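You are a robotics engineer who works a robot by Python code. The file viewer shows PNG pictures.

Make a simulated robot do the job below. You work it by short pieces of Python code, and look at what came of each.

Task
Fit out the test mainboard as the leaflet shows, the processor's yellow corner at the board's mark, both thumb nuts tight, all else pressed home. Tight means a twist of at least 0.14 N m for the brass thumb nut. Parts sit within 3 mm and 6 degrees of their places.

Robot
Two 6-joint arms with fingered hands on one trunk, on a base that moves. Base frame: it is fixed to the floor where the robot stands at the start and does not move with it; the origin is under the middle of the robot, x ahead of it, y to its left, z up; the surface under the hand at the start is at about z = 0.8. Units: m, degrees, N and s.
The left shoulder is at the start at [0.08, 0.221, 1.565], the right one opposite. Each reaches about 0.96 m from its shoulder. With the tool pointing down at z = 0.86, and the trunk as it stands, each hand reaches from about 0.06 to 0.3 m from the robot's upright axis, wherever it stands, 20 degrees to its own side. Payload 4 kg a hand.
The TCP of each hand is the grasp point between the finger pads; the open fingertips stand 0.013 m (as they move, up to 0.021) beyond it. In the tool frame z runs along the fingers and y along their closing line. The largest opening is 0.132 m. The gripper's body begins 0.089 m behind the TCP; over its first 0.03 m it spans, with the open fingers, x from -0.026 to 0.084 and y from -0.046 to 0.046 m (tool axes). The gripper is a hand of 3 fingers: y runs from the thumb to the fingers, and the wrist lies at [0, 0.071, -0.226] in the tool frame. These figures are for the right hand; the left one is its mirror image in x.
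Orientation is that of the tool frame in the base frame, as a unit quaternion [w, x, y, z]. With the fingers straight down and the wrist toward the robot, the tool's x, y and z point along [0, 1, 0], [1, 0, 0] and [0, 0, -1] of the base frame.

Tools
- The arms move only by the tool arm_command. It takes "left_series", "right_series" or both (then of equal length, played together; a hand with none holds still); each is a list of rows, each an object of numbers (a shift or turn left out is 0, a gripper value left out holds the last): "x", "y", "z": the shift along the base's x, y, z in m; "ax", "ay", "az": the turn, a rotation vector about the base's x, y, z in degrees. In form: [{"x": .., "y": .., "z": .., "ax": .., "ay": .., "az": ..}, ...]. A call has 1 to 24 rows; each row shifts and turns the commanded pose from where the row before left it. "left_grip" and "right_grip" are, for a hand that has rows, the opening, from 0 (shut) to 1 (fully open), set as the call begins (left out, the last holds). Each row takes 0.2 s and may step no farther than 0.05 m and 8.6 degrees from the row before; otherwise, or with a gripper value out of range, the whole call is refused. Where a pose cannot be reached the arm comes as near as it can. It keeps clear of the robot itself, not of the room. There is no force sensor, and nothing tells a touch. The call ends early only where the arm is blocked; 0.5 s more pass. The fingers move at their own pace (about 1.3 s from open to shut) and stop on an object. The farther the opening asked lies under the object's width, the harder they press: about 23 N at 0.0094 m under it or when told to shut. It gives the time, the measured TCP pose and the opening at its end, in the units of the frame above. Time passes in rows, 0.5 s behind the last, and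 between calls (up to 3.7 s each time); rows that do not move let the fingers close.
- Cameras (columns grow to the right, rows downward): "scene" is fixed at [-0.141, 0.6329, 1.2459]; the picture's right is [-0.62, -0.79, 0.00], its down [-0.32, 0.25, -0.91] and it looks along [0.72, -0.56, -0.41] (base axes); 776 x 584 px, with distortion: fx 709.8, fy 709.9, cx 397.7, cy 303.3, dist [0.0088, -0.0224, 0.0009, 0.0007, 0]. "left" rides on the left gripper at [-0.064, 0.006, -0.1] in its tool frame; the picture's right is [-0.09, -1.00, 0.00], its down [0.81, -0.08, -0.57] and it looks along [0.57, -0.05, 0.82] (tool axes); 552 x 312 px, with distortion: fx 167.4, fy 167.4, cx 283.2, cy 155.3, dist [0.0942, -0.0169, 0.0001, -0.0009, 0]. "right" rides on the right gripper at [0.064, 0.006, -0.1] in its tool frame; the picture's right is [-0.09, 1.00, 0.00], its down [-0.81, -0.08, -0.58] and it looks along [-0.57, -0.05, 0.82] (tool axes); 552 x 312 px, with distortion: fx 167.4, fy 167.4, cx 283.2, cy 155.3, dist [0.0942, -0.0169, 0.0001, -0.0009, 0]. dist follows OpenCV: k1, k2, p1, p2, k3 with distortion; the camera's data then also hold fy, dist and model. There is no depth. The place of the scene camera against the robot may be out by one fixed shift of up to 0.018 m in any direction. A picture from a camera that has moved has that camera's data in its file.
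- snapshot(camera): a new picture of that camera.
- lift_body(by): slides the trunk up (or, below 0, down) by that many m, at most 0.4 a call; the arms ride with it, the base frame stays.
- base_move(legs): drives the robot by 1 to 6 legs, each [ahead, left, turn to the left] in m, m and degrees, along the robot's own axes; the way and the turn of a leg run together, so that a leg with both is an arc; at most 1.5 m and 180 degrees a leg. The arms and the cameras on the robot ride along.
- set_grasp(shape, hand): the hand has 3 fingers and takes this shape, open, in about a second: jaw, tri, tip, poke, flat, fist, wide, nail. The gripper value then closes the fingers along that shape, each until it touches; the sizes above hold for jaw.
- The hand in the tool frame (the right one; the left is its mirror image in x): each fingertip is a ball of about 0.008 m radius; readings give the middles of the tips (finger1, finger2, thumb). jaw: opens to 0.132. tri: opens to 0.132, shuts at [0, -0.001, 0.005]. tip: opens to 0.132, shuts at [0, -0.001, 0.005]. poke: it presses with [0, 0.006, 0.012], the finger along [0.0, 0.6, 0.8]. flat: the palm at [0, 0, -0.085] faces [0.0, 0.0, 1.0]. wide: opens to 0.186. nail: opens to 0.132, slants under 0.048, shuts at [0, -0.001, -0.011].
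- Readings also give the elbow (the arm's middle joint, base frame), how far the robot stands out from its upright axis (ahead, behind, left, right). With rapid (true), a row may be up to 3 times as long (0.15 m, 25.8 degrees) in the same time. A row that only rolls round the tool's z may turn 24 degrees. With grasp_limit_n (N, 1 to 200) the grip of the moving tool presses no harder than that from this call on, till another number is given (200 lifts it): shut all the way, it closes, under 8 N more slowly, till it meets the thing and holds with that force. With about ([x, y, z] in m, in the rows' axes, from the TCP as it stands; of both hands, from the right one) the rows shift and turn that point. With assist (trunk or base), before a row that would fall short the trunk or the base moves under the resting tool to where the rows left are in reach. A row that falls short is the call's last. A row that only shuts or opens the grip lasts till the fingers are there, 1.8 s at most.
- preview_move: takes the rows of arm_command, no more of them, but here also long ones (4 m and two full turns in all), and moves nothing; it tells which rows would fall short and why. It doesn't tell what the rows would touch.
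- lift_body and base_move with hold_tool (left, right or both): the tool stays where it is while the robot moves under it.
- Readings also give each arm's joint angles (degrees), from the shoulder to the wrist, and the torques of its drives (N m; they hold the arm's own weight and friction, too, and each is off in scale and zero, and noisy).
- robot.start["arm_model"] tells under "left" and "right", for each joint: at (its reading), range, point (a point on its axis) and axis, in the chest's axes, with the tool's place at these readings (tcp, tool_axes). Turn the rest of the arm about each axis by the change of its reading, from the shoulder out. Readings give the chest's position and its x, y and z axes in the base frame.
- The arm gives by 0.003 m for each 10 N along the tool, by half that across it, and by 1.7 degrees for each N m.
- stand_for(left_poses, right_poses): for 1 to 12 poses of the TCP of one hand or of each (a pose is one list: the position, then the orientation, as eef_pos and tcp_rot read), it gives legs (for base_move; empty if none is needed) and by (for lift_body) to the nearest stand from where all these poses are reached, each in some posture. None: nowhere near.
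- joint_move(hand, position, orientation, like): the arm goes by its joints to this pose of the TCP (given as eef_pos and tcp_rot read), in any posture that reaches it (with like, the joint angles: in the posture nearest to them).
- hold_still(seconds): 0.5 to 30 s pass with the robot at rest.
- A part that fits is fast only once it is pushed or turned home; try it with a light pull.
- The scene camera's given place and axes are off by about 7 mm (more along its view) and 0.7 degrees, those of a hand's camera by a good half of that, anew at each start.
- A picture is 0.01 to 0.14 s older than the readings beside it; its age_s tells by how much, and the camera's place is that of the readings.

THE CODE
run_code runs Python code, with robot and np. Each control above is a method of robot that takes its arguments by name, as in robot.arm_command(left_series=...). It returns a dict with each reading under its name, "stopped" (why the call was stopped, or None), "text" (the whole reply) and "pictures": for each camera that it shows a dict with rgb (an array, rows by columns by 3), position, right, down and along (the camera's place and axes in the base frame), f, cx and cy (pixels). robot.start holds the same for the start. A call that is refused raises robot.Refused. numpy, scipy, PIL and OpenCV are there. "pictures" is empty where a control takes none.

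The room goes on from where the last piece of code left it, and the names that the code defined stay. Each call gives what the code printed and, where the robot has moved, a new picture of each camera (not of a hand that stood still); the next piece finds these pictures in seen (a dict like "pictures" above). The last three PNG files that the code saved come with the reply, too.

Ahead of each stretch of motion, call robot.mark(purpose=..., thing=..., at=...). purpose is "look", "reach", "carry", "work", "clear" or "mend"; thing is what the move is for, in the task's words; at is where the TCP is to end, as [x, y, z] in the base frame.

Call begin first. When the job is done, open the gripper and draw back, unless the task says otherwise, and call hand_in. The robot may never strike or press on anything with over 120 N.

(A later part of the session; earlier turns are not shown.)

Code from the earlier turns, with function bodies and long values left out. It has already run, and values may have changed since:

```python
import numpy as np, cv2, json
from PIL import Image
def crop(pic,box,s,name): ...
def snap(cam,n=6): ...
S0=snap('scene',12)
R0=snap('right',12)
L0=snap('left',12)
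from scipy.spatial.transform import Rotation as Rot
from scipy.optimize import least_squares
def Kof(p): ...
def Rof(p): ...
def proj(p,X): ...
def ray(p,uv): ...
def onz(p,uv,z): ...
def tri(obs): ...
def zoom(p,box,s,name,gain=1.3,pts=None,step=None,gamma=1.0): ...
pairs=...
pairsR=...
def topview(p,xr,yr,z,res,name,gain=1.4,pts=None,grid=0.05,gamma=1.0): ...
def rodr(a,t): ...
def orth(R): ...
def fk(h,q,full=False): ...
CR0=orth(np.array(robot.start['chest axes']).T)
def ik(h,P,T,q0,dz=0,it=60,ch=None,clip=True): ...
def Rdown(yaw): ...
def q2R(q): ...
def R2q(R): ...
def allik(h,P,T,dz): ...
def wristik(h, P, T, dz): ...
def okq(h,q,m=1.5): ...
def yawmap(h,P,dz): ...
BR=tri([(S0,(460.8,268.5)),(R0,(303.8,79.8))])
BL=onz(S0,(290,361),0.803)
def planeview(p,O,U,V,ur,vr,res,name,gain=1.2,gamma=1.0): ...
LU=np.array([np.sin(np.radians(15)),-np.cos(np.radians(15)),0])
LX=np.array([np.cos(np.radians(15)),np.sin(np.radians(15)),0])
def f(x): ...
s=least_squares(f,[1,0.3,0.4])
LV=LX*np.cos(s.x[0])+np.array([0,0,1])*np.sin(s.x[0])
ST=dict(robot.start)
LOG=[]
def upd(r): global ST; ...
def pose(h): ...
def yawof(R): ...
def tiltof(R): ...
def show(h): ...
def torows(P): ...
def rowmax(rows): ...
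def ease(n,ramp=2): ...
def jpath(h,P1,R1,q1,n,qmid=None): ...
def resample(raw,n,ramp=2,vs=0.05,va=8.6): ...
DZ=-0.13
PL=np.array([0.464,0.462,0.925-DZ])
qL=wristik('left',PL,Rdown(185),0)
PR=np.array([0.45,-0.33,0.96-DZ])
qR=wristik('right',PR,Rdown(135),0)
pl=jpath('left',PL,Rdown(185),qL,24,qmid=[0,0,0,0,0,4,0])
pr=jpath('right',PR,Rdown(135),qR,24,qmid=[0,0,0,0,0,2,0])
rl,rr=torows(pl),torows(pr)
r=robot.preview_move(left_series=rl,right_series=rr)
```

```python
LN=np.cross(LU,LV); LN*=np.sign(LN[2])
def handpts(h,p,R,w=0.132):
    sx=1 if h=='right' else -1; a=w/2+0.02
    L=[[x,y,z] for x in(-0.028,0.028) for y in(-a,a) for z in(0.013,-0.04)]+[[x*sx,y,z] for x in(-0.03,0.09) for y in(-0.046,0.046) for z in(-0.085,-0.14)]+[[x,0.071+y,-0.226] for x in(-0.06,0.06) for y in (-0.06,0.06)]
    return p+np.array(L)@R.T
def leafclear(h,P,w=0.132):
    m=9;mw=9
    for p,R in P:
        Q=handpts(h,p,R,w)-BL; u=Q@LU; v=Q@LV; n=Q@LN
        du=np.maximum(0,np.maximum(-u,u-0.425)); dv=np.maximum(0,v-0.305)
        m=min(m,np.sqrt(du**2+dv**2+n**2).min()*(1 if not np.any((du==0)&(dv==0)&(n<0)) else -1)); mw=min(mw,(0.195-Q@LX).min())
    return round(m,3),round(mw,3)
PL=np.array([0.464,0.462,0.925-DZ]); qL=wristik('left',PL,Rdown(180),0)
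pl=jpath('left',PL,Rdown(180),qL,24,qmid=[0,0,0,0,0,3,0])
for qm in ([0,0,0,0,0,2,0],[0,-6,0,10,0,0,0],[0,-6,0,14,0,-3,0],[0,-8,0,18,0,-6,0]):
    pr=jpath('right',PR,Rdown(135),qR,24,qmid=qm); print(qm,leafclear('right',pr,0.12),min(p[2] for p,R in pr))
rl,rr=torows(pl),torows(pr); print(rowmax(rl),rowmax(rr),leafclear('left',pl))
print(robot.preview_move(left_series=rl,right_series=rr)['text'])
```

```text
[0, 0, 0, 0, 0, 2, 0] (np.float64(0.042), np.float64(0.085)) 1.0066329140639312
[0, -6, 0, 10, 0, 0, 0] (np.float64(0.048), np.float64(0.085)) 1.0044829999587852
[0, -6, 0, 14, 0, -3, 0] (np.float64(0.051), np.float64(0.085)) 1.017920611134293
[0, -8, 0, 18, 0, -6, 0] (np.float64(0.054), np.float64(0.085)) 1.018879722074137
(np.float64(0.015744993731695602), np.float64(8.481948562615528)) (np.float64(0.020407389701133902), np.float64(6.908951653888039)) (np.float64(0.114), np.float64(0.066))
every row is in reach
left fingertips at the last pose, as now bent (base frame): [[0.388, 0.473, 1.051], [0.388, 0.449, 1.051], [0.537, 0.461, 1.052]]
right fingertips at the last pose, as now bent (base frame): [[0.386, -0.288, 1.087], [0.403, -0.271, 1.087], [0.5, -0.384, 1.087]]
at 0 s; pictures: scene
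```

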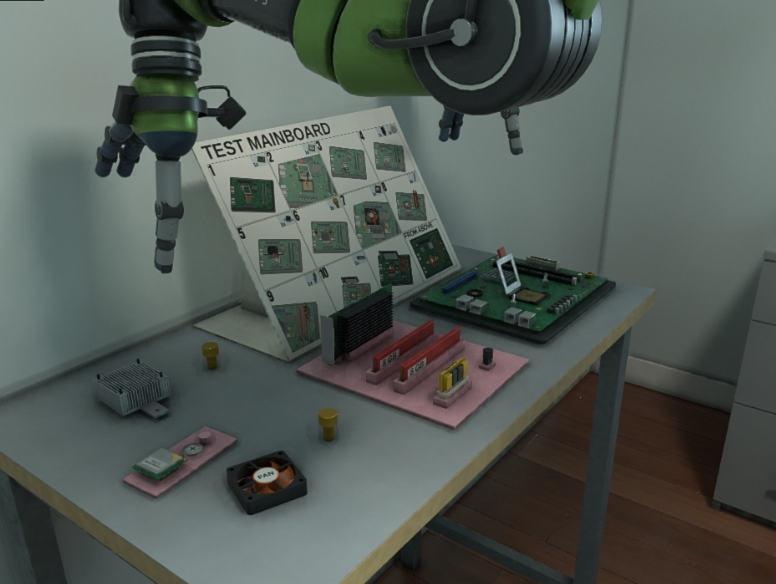

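```python
PICS={'S0':S0,'R0':R0,'L0':L0}
for k,h in (('R0','right'),('L0','left')): PICS[k]['hand']=h; PICS[k]['tcp']=pose(h); PICS[k]['tips']=np.array(ST[h+'_fingertips'])
S0['hand']='scene'
def grab(name,cam,n=6):
    p=snap(cam,n); p['hand']=cam
    if cam!='scene': p['tcp']=pose(cam); p['tips']=np.array(ST[cam+'_fingertips'])
    PICS[name]=p; globals()[name]=p; return p
robot.mark(purpose='reach',thing='processor',at=[0.459,0.46,0.82])
r=upd(robot.arm_command(left_series=rl,right_series=rr,left_grip=0.45,right_grip=0.3)); show('left'); show('right'); print(ST['chest position'])
grab('L1','left'); grab('R1','right')
if r['stopped'] is None and abs(pose('left')[0][2]-1.055)<0.01 and abs(pose('right')[0][2]-1.09)<0.01:
    r=upd(robot.lift_body(by=DZ)); print(r['text'])
    grab('L2','left'); grab('R2','right')
```

```text
left t 6.0 p [0.4623 0.4602 1.0573] yaw 179.84 tilt [-0.24  0.08] w 0.0589 q [37.6, 3.3, 0.0, 108.2, 23.4, -79.1, 144.5] stop None
right t 6.0 p [ 0.4463 -0.3333  1.09  ] yaw 135.03 tilt [0.06 0.15] w 0.0401 q [11.3, -5.7, 0.0, 123.9, -20.9, -83.7, -150.5] stop None
[0.0024, 0.0008, 1.5661]
time: 8.2
left_eef_pos: [0.4609, 0.4605, 0.9269]
left_tcp_rot: [-0.001, -0.706, 0.708, 0.002]
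left_width: 0.0589
left_shape: jaw
left_fingertips: [[-0.0121, 0.0374, 0.0051], [0.0122, 0.0367, 0.0052], [-0.0004, -0.0394, 0.0044]]
left_joint angles: [37.6, 3.3, 0.0, 108.4, 23.4, -79.2, 144.6]
left_joint torques: [0.73, 7.64, -0.15, 5.52, 0.26, 0.75, 0.23]
left_elbow: [0.1268, 0.2589, 1.0641]
right_eef_pos: [0.4469, -0.3327, 0.9628]
right_tcp_rot: [0.0, -0.383, 0.924, 0.001]
right_width: 0.0401
right_shape: jaw
right_fingertips: [[0.0124, 0.028, 0.0059], [-0.0123, 0.0277, 0.005], [-0.0008, -0.0287, 0.0047]]
right_joint angles: [11.3, -5.4, 0.0, 123.9, -20.9, -84.0, -150.7]
right_joint torques: [0.39, 7.13, -0.12, 5.55, -0.31, 0.5, -0.16]
right_elbow: [0.0821, -0.2174, 1.0581]
trunk travel left (down, up): [-0.688, 0.152]
robot x, y, heading: [-0.0013, -0.0026, -0.2]
stands out: [0.534, 0.29, 0.549, 0.399]
chest position: [0.0029, 0.0004, 1.4349]
chest axes: [[1.0, 0.0, -0.0015], [0.0, 1.0, -0.0003], [0.0015, 0.0003, 1.0]]
at 8 s; pictures: scene, right, left
```

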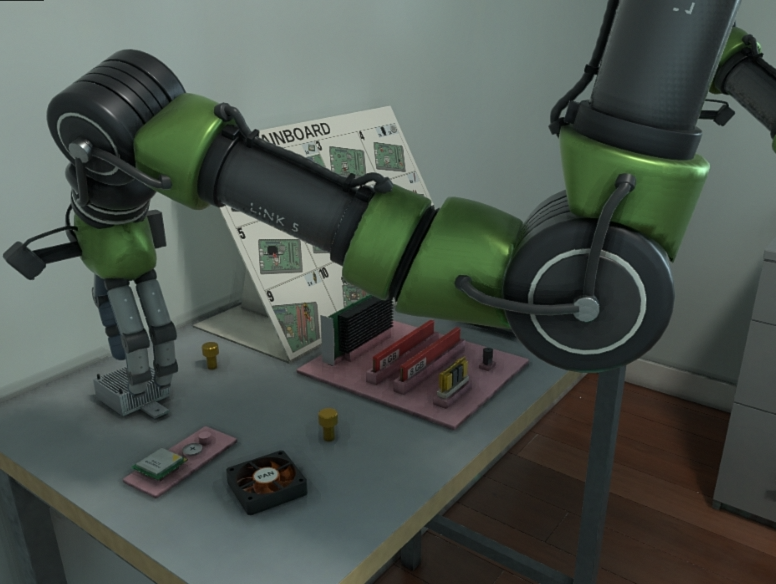

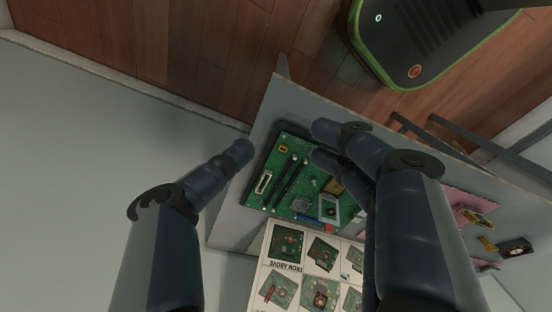

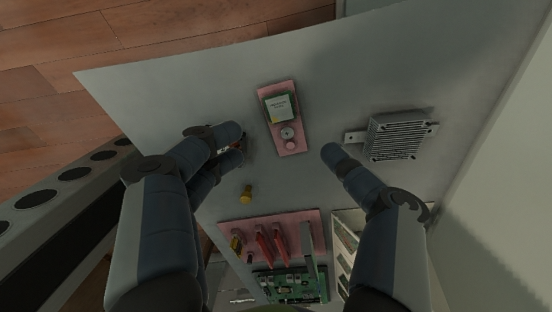

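```python
for k in ('L0','L1','L2','R0','R1','R2'):
    p=PICS[k]; P,R=p['tcp']; print(k,R.T@(p['position']-P),Rot.from_matrix(R.T@Rof(p)).as_rotvec(degrees=True))
zoom(L2,(245,70,445,170),8,'a.png',1.7)
zoom(L1,(240,30,400,120),10,'b.png',1.7)
zoom(R2,(230,115,400,312),6,'c.png',1.3)
```

```text
L0 [-0.0637  0.0049 -0.1001] [-26.526   28.8684 -92.1351]
L1 [-0.0648  0.0068 -0.0994] [-26.5242  29.197  -92.0762]
L2 [-0.0641  0.0047 -0.0998] [-26.5607  29.0723 -92.1317]
R0 [ 0.064   0.0058 -0.0995] [-26.6465 -29.1575  92.0384]
R1 [ 0.0645  0.0066 -0.1016] [-26.4619 -29.0136  91.9448]
R2 [ 0.0643  0.0053 -0.0995] [-26.5686 -29.0806  92.0817]
at 8 s; pictures: a.png, b.png, c.png
```

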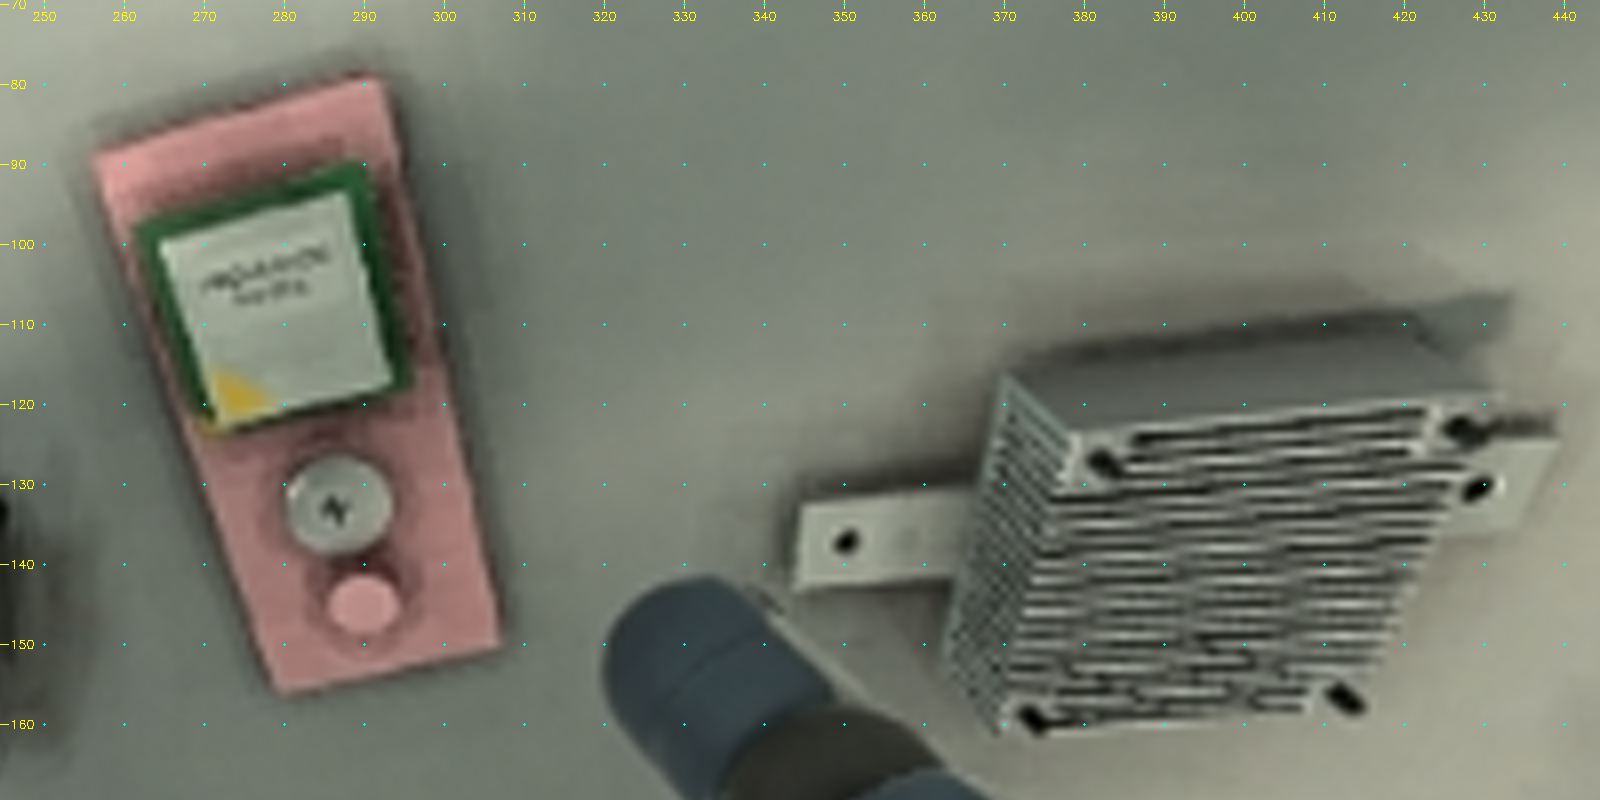

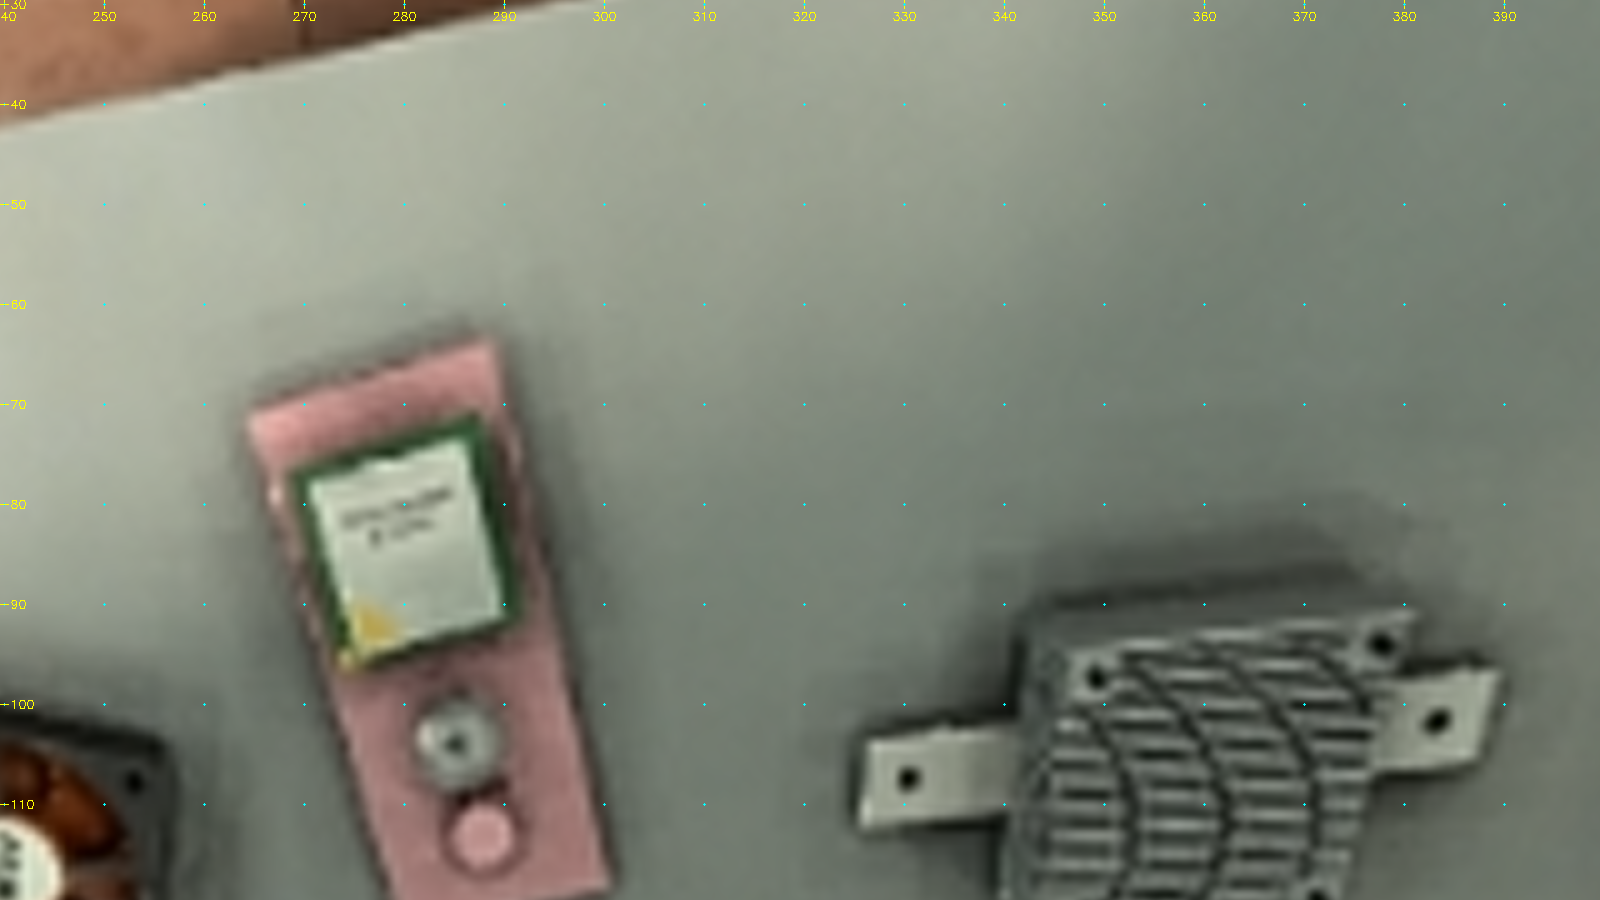

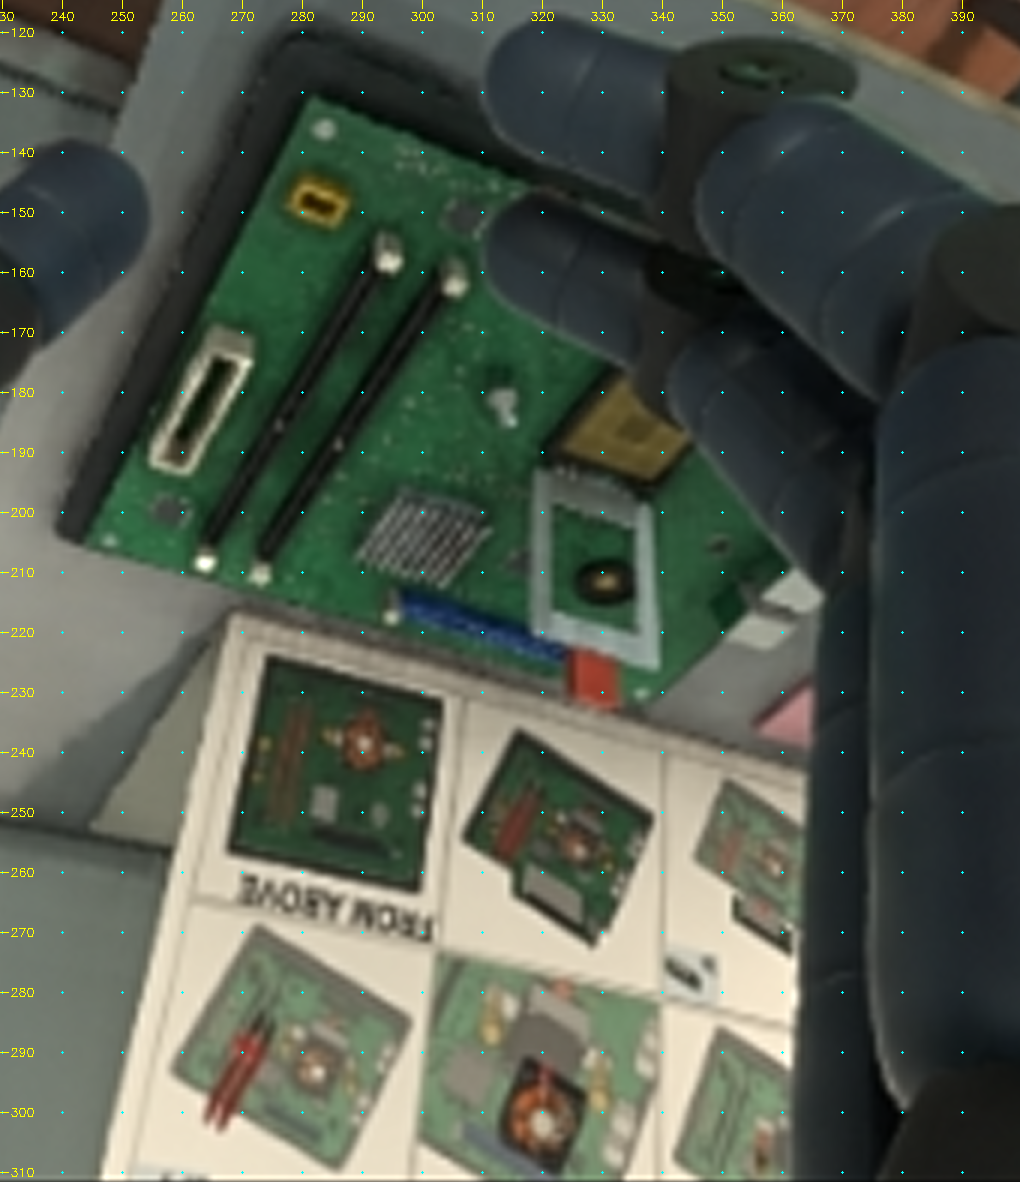

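```python
from scipy.ndimage import map_coordinates, gaussian_filter1d
MOUNT0={'left':(np.array([-0.064,0.0057,-0.0998]),Rot.from_rotvec([-26.55,29.07,-92.08],degrees=True).as_matrix()),
        'right':(np.array([0.064,0.0057,-0.0998]),Rot.from_rotvec([-26.55,-29.07,92.08],degrees=True).as_matrix())}
MOUNT=dict(MOUNT0)
def withpose(p,pos,R):
    q=dict(p); q['position']=np.array(pos); q['right'],q['down'],q['along']=R[:,0],R[:,1],R[:,2]; return q
def toolcam(p): return withpose(p,*MOUNT[p['hand']])
def samp(im,uv): return np.stack([map_coordinates(im[...,c],[uv[...,1],uv[...,0]],order=3,mode='nearest') for c in range(3)],-1)
def circ3(c,cam,r,angs,ref):
    d=c-cam; D=np.linalg.norm(d); d=d/D; a=ref-d*(ref@d); a/=np.linalg.norm(a); b=np.cross(d,a)
    th=np.arcsin(r/D); return cam+(d*np.cos(th)+np.sin(th)*(np.outer(np.cos(angs),a)+np.outer(np.sin(angs),b)))*D
def tipview(k,box,s,name):
    p=toolcam(PICS[k]); pts=[]
    for t in PICS[k]['tips']:
        pts.append(proj(p,circ3(t,p['position'],0.008,np.linspace(0,2*np.pi,16),np.array([0,0,1.])))); pts.append(proj(p,t))
    zoom(p,box,s,name,1.8,np.vstack(pts))
tipview('L2',(180,100,380,200),8,'a.png'); tipview('R2',(200,100,380,200),8,'b.png'); tipview('L0',(130,95,430,195),5,'c.png')
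```

```text
at 8 s; pictures: a.png, b.png, c.png
```

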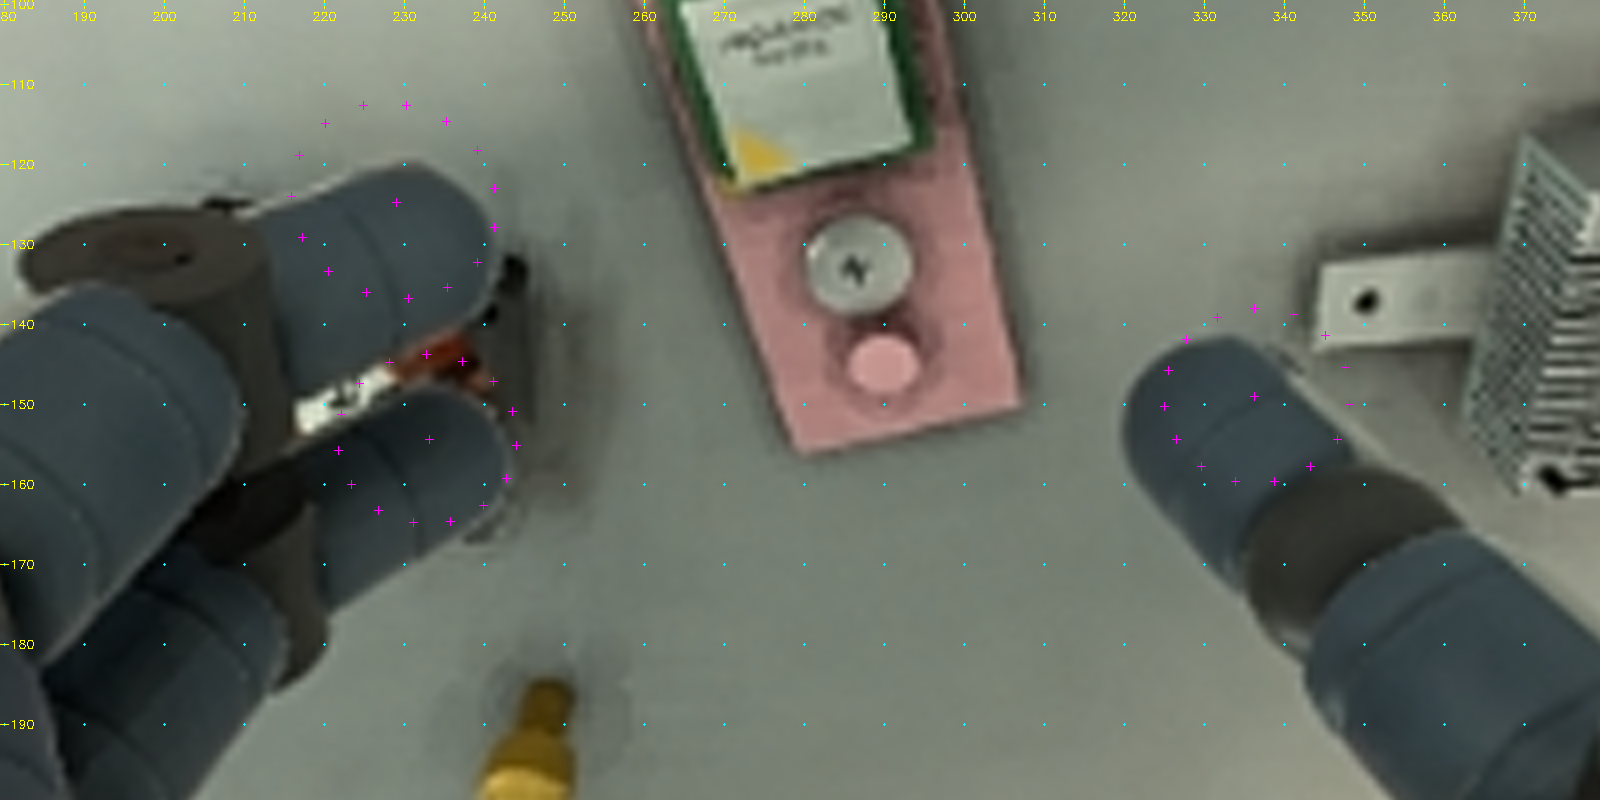

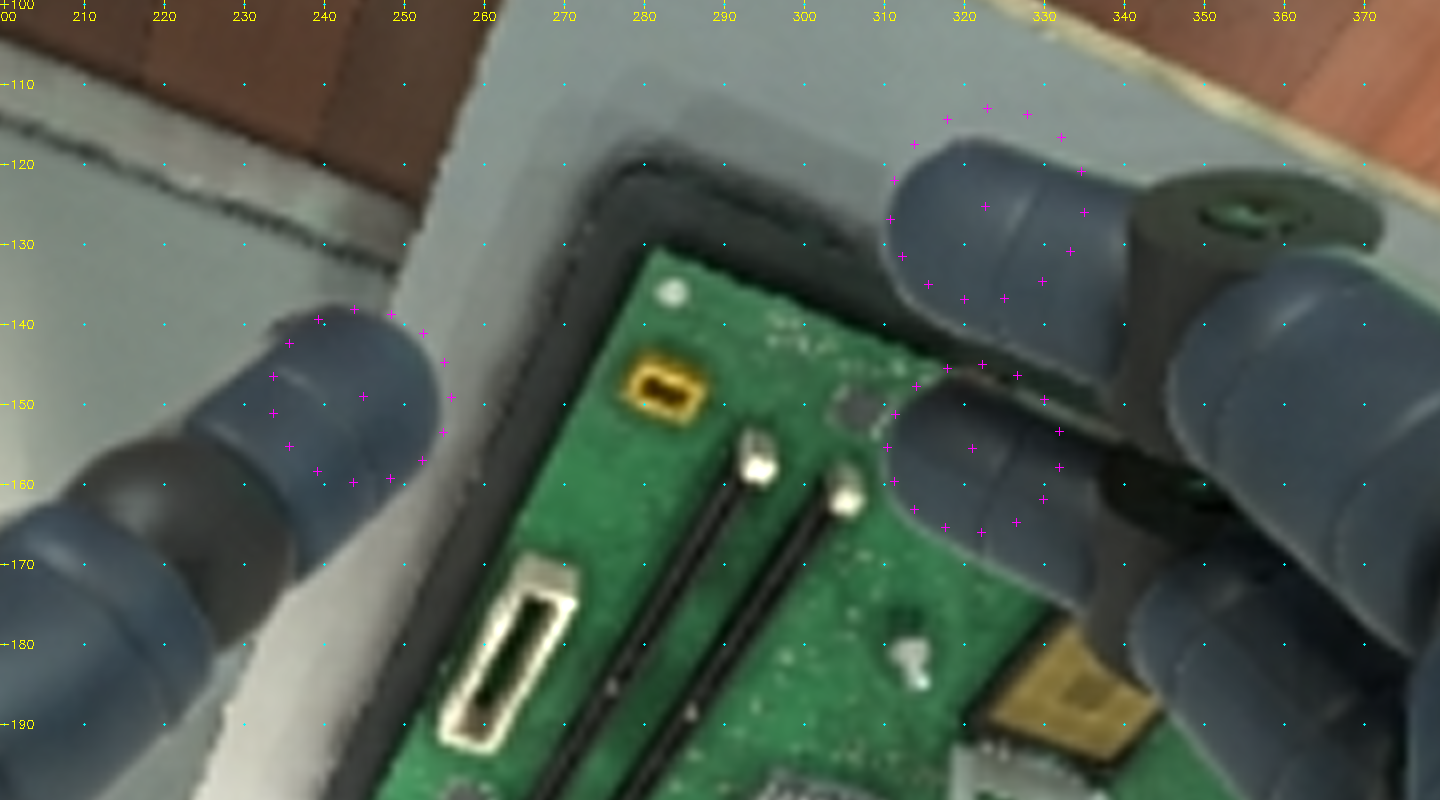

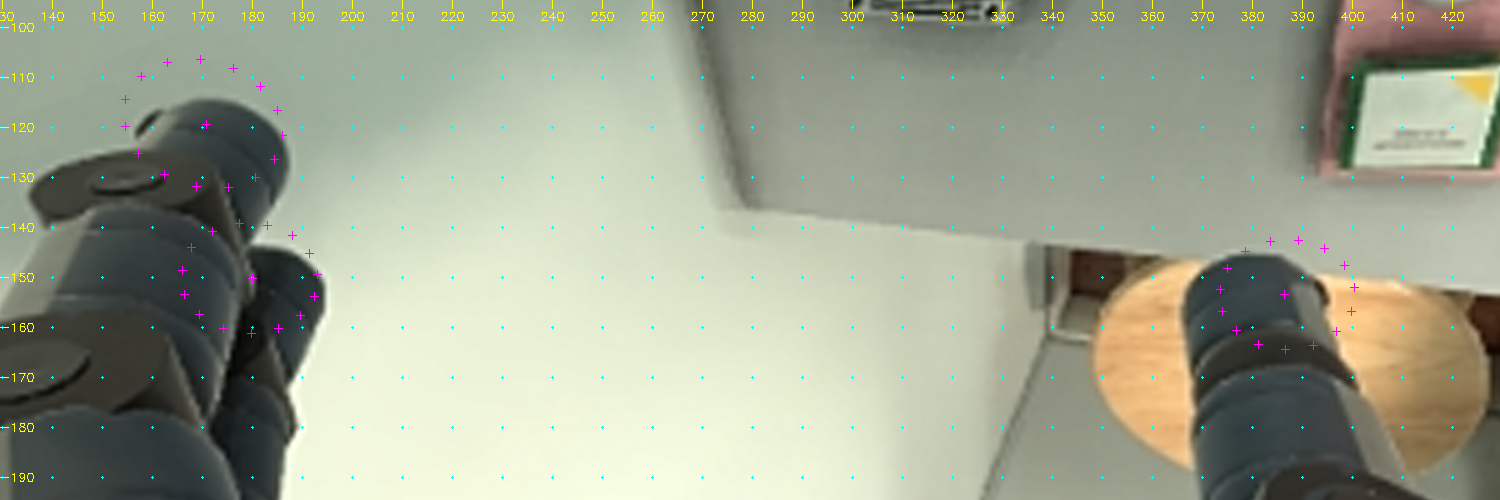

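```python
def imf(p): return p['f32'] if 'f32' in p else p['rgb'].astype(np.float32)
def edge1d(im,c,n,L=2.0,w=None,sign=0):
    t=np.arange(-L,L+1e-6,0.1); v=samp(im,np.array(c)+t[:,None]*np.array(n))
    g=gaussian_filter1d(v,3,axis=0,order=1,mode='nearest')*10
    m=np.linalg.norm(g,axis=1) if w is None else (g@np.array(w))*sign if sign else np.abs(g@np.array(w))
    i=int(np.argmax(m))
    if i<2 or i>len(t)-3: return None,0
    d=0.5*(m[i-1]-m[i+1])/(m[i-1]-2*m[i]+m[i+1]-1e-12)
    return t[i]+0.1*d,m[i]
def tipedge(k,c,r,a0,a1):
    im=imf(PICS[k]); out=[]
    for a in np.radians(np.linspace(a0,a1,13)):
        n=np.array([np.cos(a),np.sin(a)]); t,m=edge1d(im,np.array(c)+r*n,n,2.0)
        if t is not None and m>4: out.append(np.array(c)+(r+t)*n)
    return np.array(out)
TIPS=[('L2',0,tipedge('L2',(229.5,131.5),11.3,-95,50)),('L2',1,tipedge('L2',(233.3,157.5),10,-60,55)),('L2',2,tipedge('L2',(331,152.5),11,-205,-55)),
      ('L0',0,tipedge('L0',(174,127),12.5,-110,20)),('L0',1,tipedge('L0',(183.5,154.5),10.7,-90,15)),('L0',2,tipedge('L0',(379,157),12,-190,-70)),
      ('R2',0,tipedge('R2',(321.7,128.7),11.8,-230,-85)),('R2',1,tipedge('R2',(320.7,156.7),10.7,-235,-130)),('R2',2,tipedge('R2',(243,149.3),11.3,-100,40))]
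zoom(L2,(200,110,360,180),10,'a.png',1.8,np.vstack([t[2] for t in TIPS if t[0]=='L2']))
zoom(L0,(150,105,410,180),6,'b.png',1.5,np.vstack([t[2] for t in TIPS if t[0]=='L0']))
zoom(R0,(150,95,440,180),6,'c.png',1.5)
OBS={}
def add(k,**d):
    for n,uv in d.items(): OBS.setdefault(n,{})[k]=np.array(uv,float)
for n,(a,b) in pairs.items(): add('S0',**{n:a}); add('L0',**{n:b})
for n,(a,b) in pairsR.items(): add('S0',**{n:a}); add('R0',**{n:b})
del OBS['latch_b1']['S0']; del OBS['cpuY']; del OBS['tab']; del OBS['cornerFR']
add('L0',hs_hole2=(292.1,75.3),ihs2=(430.3,107.5))
add('L2',cell=(286.5,133.2),post=(289.8,145.2),mat3=(256,88.5),mat4=(292,79),mat1=(307,150.2),mat2=(279,156.2),ihs3=(264.4,99.4),ihs4=(287.7,93.3),ihs1=(293.5,117.5),ihs2=(271.7,123),hs_hole=(350.2,137.2),hs_hole2=(429.1,130.7),pinC=(382.5,127.5),pinD=(427.5,123.4),pinA=(412.7,157),pinB=(373.5,159.3))
add('L1',cell=(285.2,103.9),post=(287.8,113.3),mat3=(264.4,70.5),mat4=(288.7,63.7),mat1=(300.7,118.3),ihs3=(270.3,77.7),ihs4=(285.9,73.3),ihs1=(290,91),ihs2=(275,95.3),hs_hole=(330.4,107.4),hs_hole2=(383.2,101.7),pinC=(349.3,97.3),pinD=(377.8,94))
add('R2',latch_a0=(305.3,161.8),latch_b0=(294.4,158.2),latch_b1=(263.8,208.4),latch_a1=(273.1,210.3),pci_l=(295,217.5),yel=(282.7,148.6),screwNR=(283.6,136),screwFR=(248,204.7),screwFL=(336.6,230),hold_c=(330.5,211.4),sock_c=(335.3,186),stud2=(314.3,184.5),key_a=(285.9,188.5),key_b=(276,185.4))
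add('R0',screwNR=(212.5,149.2),screwFR=(293.8,121.5),latch_a1=(276.5,100.2),key_a=(243.3,112),key_b=(248.7,121.7))
add('S0',screwFL=(424.6,296))
```

```text
at 8 s; pictures: a.png, b.png, c.png
```

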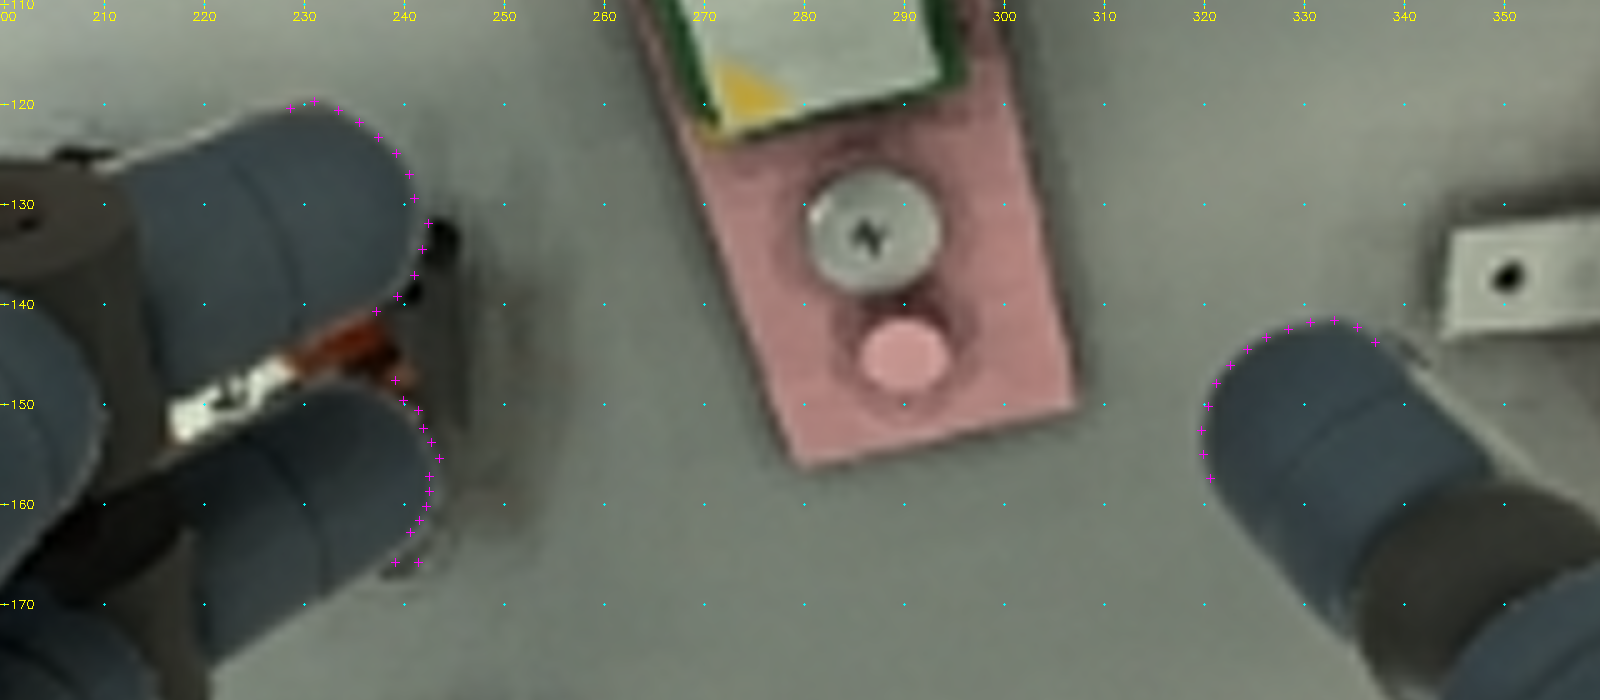

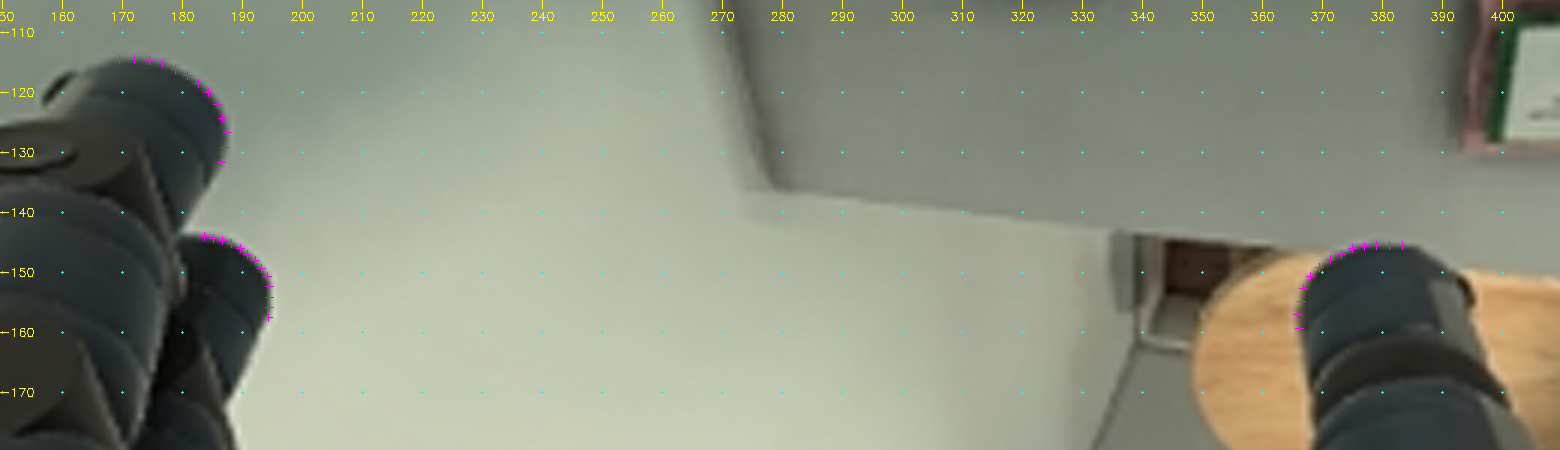

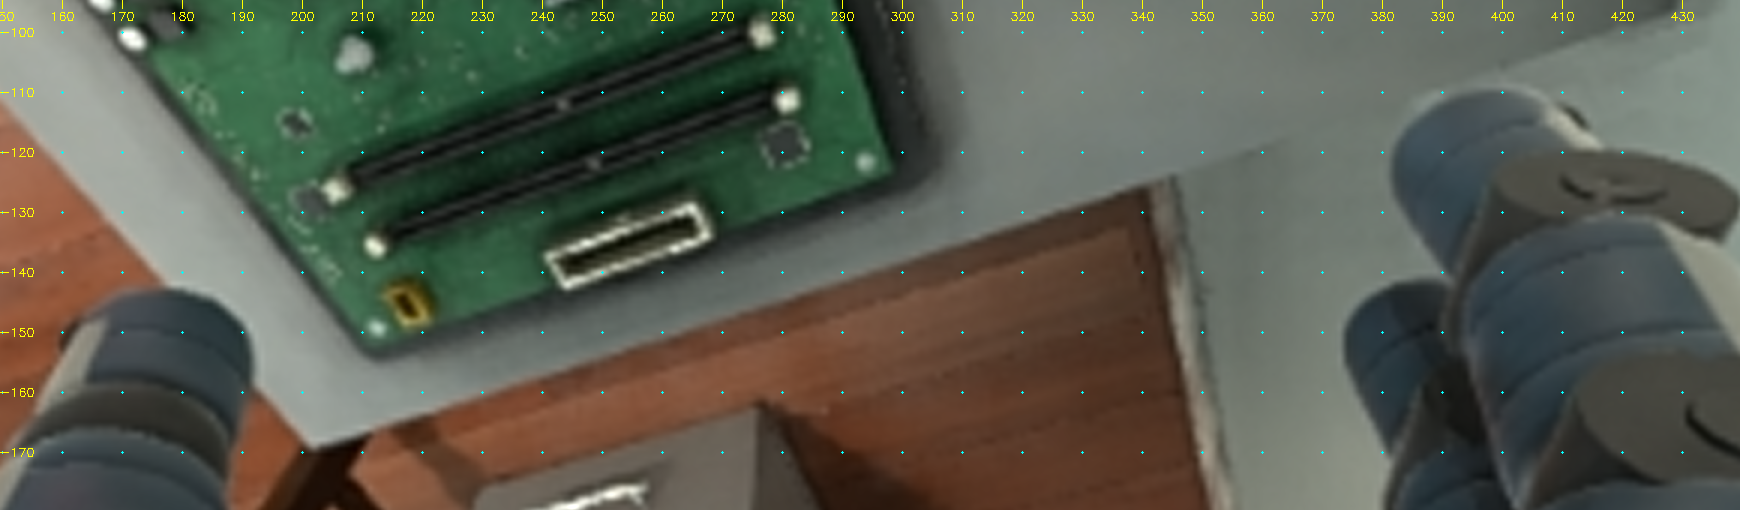

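```python
TIPS+= [('R0',0,tipedge('R0',(394.5,122.3),12.7,-200,-80)),('R0',1,tipedge('R0',(384.5,152.3),10.7,-195,-90)),('R0',2,tipedge('R0',(179.5,155),12,-100,5))]
def rv(v): return Rot.from_rotvec(v).as_matrix()
PTS={}; CAM={}; TCPF={}
def tcp0(k):
    p=PICS[k]; P,R=p['tcp']; t,M=MOUNT0[p['hand']]
    R2_=Rof(p)@M.T; P2=p['position']-R2_@t
    Rm=rv(0.5*Rot.from_matrix(R2_@R.T).as_rotvec())@R
    return (P+P2)/2,Rm
def fastproj(p,pos,R,X):
    c=(X-pos)@R; x=c[:,0]/c[:,2]; y=c[:,1]/c[:,2]; k1,k2,p1,p2,k3=p['dist']; r2=x*x+y*y
    d=1+k1*r2+k2*r2**2
    return np.stack([p['f']*(x*d+2*p1*x*y+p2*(r2+2*x*x))+p['cx'],p['fy']*(y*d+p1*(r2+2*y*y)+2*p2*x*y)+p['cy']],1)
EXTRA=[]
def BA(verbose=True,tipw=1.0):
    global MOUNT,SCN,RTIP
    names=[n for n in OBS if len(OBS[n])>=2]
    views=sorted({k for n in names for k in OBS[n] if PICS[k]['hand']!='scene'})
    T0={k:tcp0(k) for k in views}
    X0=np.array([PTS[n] if n in PTS else tri([(cam(k),uv) for k,uv in OBS[n].items()])[0] for n in names])
    allv=sorted({k for n in names for k in OBS[n]})
    idx={k:np.array([i for i,n in enumerate(names) if k in OBS[n]]) for k in allv}
    uvs={k:np.array([OBS[names[i]][k] for i in idx[k]]) for k in allv}
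    tr=[(PICS[k]['hand'],PICS[k]['tips'][i],ray(withpose(PICS[k],np.zeros(3),np.eye(3)),e)) for k,i,e in TIPS if len(e)>3]
    nv=len(views); o1=19; o2=o1+6*nv; o3=o2+3*len(tr)
    def unpack(x):
        sc=(S0['position']+x[:3],Rof(S0)@rv(x[3:6]))
        mo={h:(MOUNT0[h][0]+x[6+6*j:9+6*j],MOUNT0[h][1]@rv(x[9+6*j:12+6*j])) for j,h in enumerate(('left','right'))}
        tc={k:(T0[k][0]+x[o1+6*j:o1+6*j+3],rv(x[o1+6*j+3:o1+6*j+6])@T0[k][1]) for j,k in enumerate(views)}
        cs={k:(sc if PICS[k]['hand']=='scene' else (tc[k][0]+tc[k][1]@mo[PICS[k]['hand']][0],tc[k][1]@mo[PICS[k]['hand']][1])) for k in allv}
        return sc,mo,tc,cs,X0+x[o3:].reshape(-1,3)
    def res(x,parts=False):
        sc,mo,tc,cs,X=unpack(x); r=[]; rp={}
        for k in allv:
            e=fastproj(PICS[k],*cs[k],X[idx[k]])-uvs[k]; rp[k]=e; r.append(e.ravel()/0.3)
        rt=[]
        for j,(h,t,d) in enumerate(tr):
            c=t+x[o2+3*j:o2+3*j+3]-mo[h][0]; D=d@mo[h][1].T
            e=np.linalg.norm(np.cross(D,c),axis=1)-(0.008+x[18]); rt.append(e); r.append(tipw*e/0.0005); r.append(x[o2+3*j:o2+3*j+3]/0.0006)
        r+= [x[:3]/0.012,x[3:6]/0.012,x[6:9]/0.003,x[9:12]/0.006,x[12:15]/0.003,x[15:18]/0.006,x[18:19]/0.0007]
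        v=x[o1:o2].reshape(-1,6); r+=[v[:,:3].ravel()/0.0006,v[:,3:].ravel()/0.0015]
        P=dict(zip(names,X))
        for fn in EXTRA: r.append(np.atleast_1d(fn(P)))
        return (rp,rt) if parts else np.concatenate(r)
    x=np.zeros(o3+X0.size)
    s=least_squares(res,x,loss='soft_l1',f_scale=2.0,x_scale=0.001,max_nfev=25)
    SCN,MOUNT,tc,cs,X=unpack(s.x); RTIP=0.008+s.x[18]
    for k in allv: CAM[k]=withpose(PICS[k],*cs[k])
    TCPF.update(tc); PTS.update(dict(zip(names,X)))
    sd=np.sqrt(np.diag(np.linalg.pinv(s.jac.T@s.jac)))
    rp,rt=res(s.x,True)
    if verbose:
        print('scene',s.x[:3]*1e3,np.degrees(s.x[3:6]))
        for j,h in enumerate(('left','right')): print(h,'mm',(s.x[6+6*j:9+6*j]*1e3).round(2),'+-',(sd[6+6*j:9+6*j]*1e3).round(2),'deg',np.degrees(s.x[9+6*j:12+6*j]).round(2),'+-',np.degrees(sd[9+6*j:12+6*j]).round(2))
        print('rtip',RTIP)
        for k in allv:
            e=np.linalg.norm(rp[k],axis=1); print(k,'rms %.2f'%np.sqrt((e**2).mean()),[(names[idx[k][i]],rp[k][i].round(1).tolist()) for i in np.where(e>0.8)[0]],(s.x[o1+6*views.index(k):][:3]*1e3).round(1) if k in views else '')
    return s
def cam(k):
    if k in CAM: return CAM[k]
    p=PICS[k]
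    if p['hand']=='scene': return withpose(p,*SCN) if 'SCN' in globals() else p
    P,R=tcp0(k); t,M=MOUNT[p['hand']]; return withpose(p,P+R@t,R@M)
s=BA()
for n in PTS: print(n,PTS[n])
```

```text
scene [  1.4305  -8.4195 -15.599 ] [ 0.6451 -0.1061  0.0657]
left mm [-5.62 -1.65 -2.69] +- [0.57 0.53 0.59] deg [-0.02 -0.03  0.04] +- [0.15 0.14 0.15]
right mm [-0.3  -0.44  2.74] +- [0.58 0.59 0.69] deg [ 0.14  0.52 -0.39] +- [0.19 0.17 0.17]
rtip 0.008283152318224619
L0 rms 0.14 [] [0.2 0.1 0.3]
L1 rms 0.18 [] [ 0.1 -0.1 -0.2]
L2 rms 0.20 [] [-0.2 -0.   0. ]
R0 rms 0.20 [] [ 0.1 -0.1  0. ]
R2 rms 0.16 [] [-0.2  0.1 -0.1]
S0 rms 0.28 [('ihs4', [0.9, -0.2])] 
cell [0.4717 0.4151 0.8066]
post [0.4787 0.3981 0.8124]
mat1 [0.5088 0.3852 0.8025]
mat2 [0.4645 0.3693 0.8026]
mat3 [0.4264 0.4715 0.8012]
mat4 [0.4712 0.4872 0.8015]
ihs1 [0.4781 0.4438 0.8161]
ihs3 [0.439  0.4636 0.8161]
ihs4 [0.4672 0.4742 0.8159]
hs_hole [0.5678 0.4159 0.8055]
pinA [0.6492 0.4052 0.83  ]
pinB [0.5995 0.396  0.8303]
pinC [0.5905 0.4454 0.83  ]
pinD [0.6398 0.4546 0.8304]
sock_c [ 0.5158 -0.1368  0.8195]
hold_c [ 0.5751 -0.0817  0.8181]
mark [ 0.478  -0.1161  0.8164]
latch_a0 [ 0.5069 -0.2299  0.8277]
latch_b0 [ 0.5127 -0.2498  0.8279]
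latch_b1 [ 0.6528 -0.2106  0.8281]
pci_l [ 0.633  -0.1386  0.8278]
yel [ 0.5132 -0.2759  0.8232]
stud1 [ 0.5008 -0.0871  0.8389]
stud2 [ 0.5288 -0.1869  0.8384]
hs_hole2 [0.671  0.4349 0.8053]
ihs2 [0.4498 0.4334 0.8162]
latch_a1 [ 0.6469 -0.1906  0.8269]
screwNR [ 0.4968 -0.2879  0.8171]
screwFR [ 0.676  -0.2373  0.8176]
screwFL [ 0.6138 -0.0151  0.8171]
key_a [ 0.5825 -0.209   0.8218]
key_b [ 0.5886 -0.2291  0.8214]
at 8 s; pictures: none, as the robot has not moved
```

```python
def Rz(a): return rodr([0,0,1],np.radians(a))
def rect(c,yaw,a,b,R=None):
    R=Rz(yaw) if R is None else R
    P=[np.array(c)+R@np.array([sx*a/2,sy*b/2,0]) for sx,sy in((1,1),(-1,1),(-1,-1),(1,-1))]
    return [(P[i],P[(i+1)%4]) for i in range(4)]   # left(+y), near(-x), right(-y), far(+x)
def segpts(segs,n=8,m=0.12):
    t=np.linspace(m,1-m,n)[:,None]
    return np.vstack([A+(B-A)*t for A,B in segs]),np.vstack([np.tile((B-A)/np.linalg.norm(B-A),(n,1)) for A,B in segs])
def circpts(c,r,a0=0,a1=360,n=24,R=np.eye(3)):
    a=np.radians(np.linspace(a0,a1,n,endpoint=(a1-a0)<360)); z=np.zeros(n)
    return np.array(c)+r*np.c_[np.cos(a),np.sin(a),z]@R.T,np.c_[-np.sin(a),np.cos(a),z]@R.T
def cat(*a): return np.vstack([x[0] for x in a]),np.vstack([x[1] for x in a])
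def edgefit(fn,x0,cams,sig,Ls=(2.0,1.2,0.9),thr=3,w=None,verbose=True):
    # fn(x,key)->(points,tangents); cams: {key:camera}
    x=np.array(x0,float); sig=np.array(sig,float); x00=x.copy()
    for L in Ls:
        M={}
        for k,p in cams.items():
            P,T=fn(x,k); uv=proj(p,P); d=proj(p,P+1e-4*T)-uv; d/=np.linalg.norm(d,axis=1,keepdims=True); N=np.c_[d[:,1],-d[:,0]]
            im=imf(p); x0_,y0_=np.maximum(0,(uv.min(0)-8).astype(int)); x1_,y1_=(uv.max(0)+9).astype(int); sub=im[y0_:y1_,x0_:x1_]
            e=[edge1d(sub,u-[x0_,y0_],n,L,w) for u,n in zip(uv,N)]
            ok=np.array([t is not None and m>thr for t,m in e]); t=np.array([a if a is not None else 0 for a,m in e])
            M[k]=(ok,uv+N*t[:,None],N)
        def res(x):
            r=[(((proj(cams[k],fn(x,k)[0])-q)*N).sum(1)/0.25)[ok] for k,(ok,q,N) in M.items()]
            return np.concatenate(r+[(x-x00)/sig])
        s=least_squares(res,x,loss='soft_l1',f_scale=1.0,x_scale=sig); x=s.x
    sd=np.sqrt(np.diag(np.linalg.pinv(s.jac.T@s.jac)))
    if verbose: print('fit',np.round(x,5).tolist(),'sd',np.round(sd,5).tolist(),'rms px %.2f'%(0.25*np.sqrt(np.mean(s.fun[:-len(x)]**2))),{k:'%d/%d'%(v[0].sum(),len(v[0])) for k,v in M.items()})
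    return x
def around(p,P,name,pad=12,gain=1.6,size=1200,show=True,gamma=1.0):
    uv=proj(p,P); x0,y0=np.maximum(0,(uv.min(0)-pad)).astype(int); x1,y1=(uv.max(0)+pad).astype(int)
    s=min(16,max(2,int(size/max(x1-x0,y1-y0)))); zoom(p,(x0,y0,x1,y1),s,name,gain,uv if show else None,gamma=gamma)
def cpuf(x,k):
    ih=rect([x[0],x[1],x[2]],x[3],x[4],x[5]); su=rect([x[0],x[1],x[6]],x[3],x[7],x[7])
    use={'L2':[1,3],'L1':[0,1,2,3],'L0':[1,3],'S0':[]}[k]
    sb=rect([x[0],x[1],x[8]],x[3],x[7],x[7]); useb={'L2':[0],'L1':[],'L0':[2],'S0':[0,1]}[k]
    return segpts(ih+[su[i] for i in use]+[sb[i] for i in useb])
xc=edgefit(cpuf,[0.4585,0.4538,0.816,20,0.030,0.032,0.8135,0.0375,0.812],{k:cam(k) for k in('L0','L1','L2','S0')},[.003,.003,.003,3,.003,.003,.003,.003,.003])
around(cam('S0'),cpuf(xc,'S0')[0],'a.png'); around(cam('L2'),cpuf(xc,'L2')[0],'b.png')
zoom(S0,(495,275,560,315),22,'c.png',1.5,gamma=0.7)
```

```text
fit [0.45857, 0.45355, 0.81598, 20.19835, 0.03028, 0.03185, 0.80791, 0.03623, 0.81139] sd [5e-05, 5e-05, 7e-05, 0.21132, 0.0001, 0.0001, 0.00064, 0.00017, 0.00016] rms px 0.28 {'L0': '56/56', 'L1': '63/64', 'L2': '56/56', 'S0': '48/48'}
at 8 s; pictures: a.png, b.png, c.png
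```

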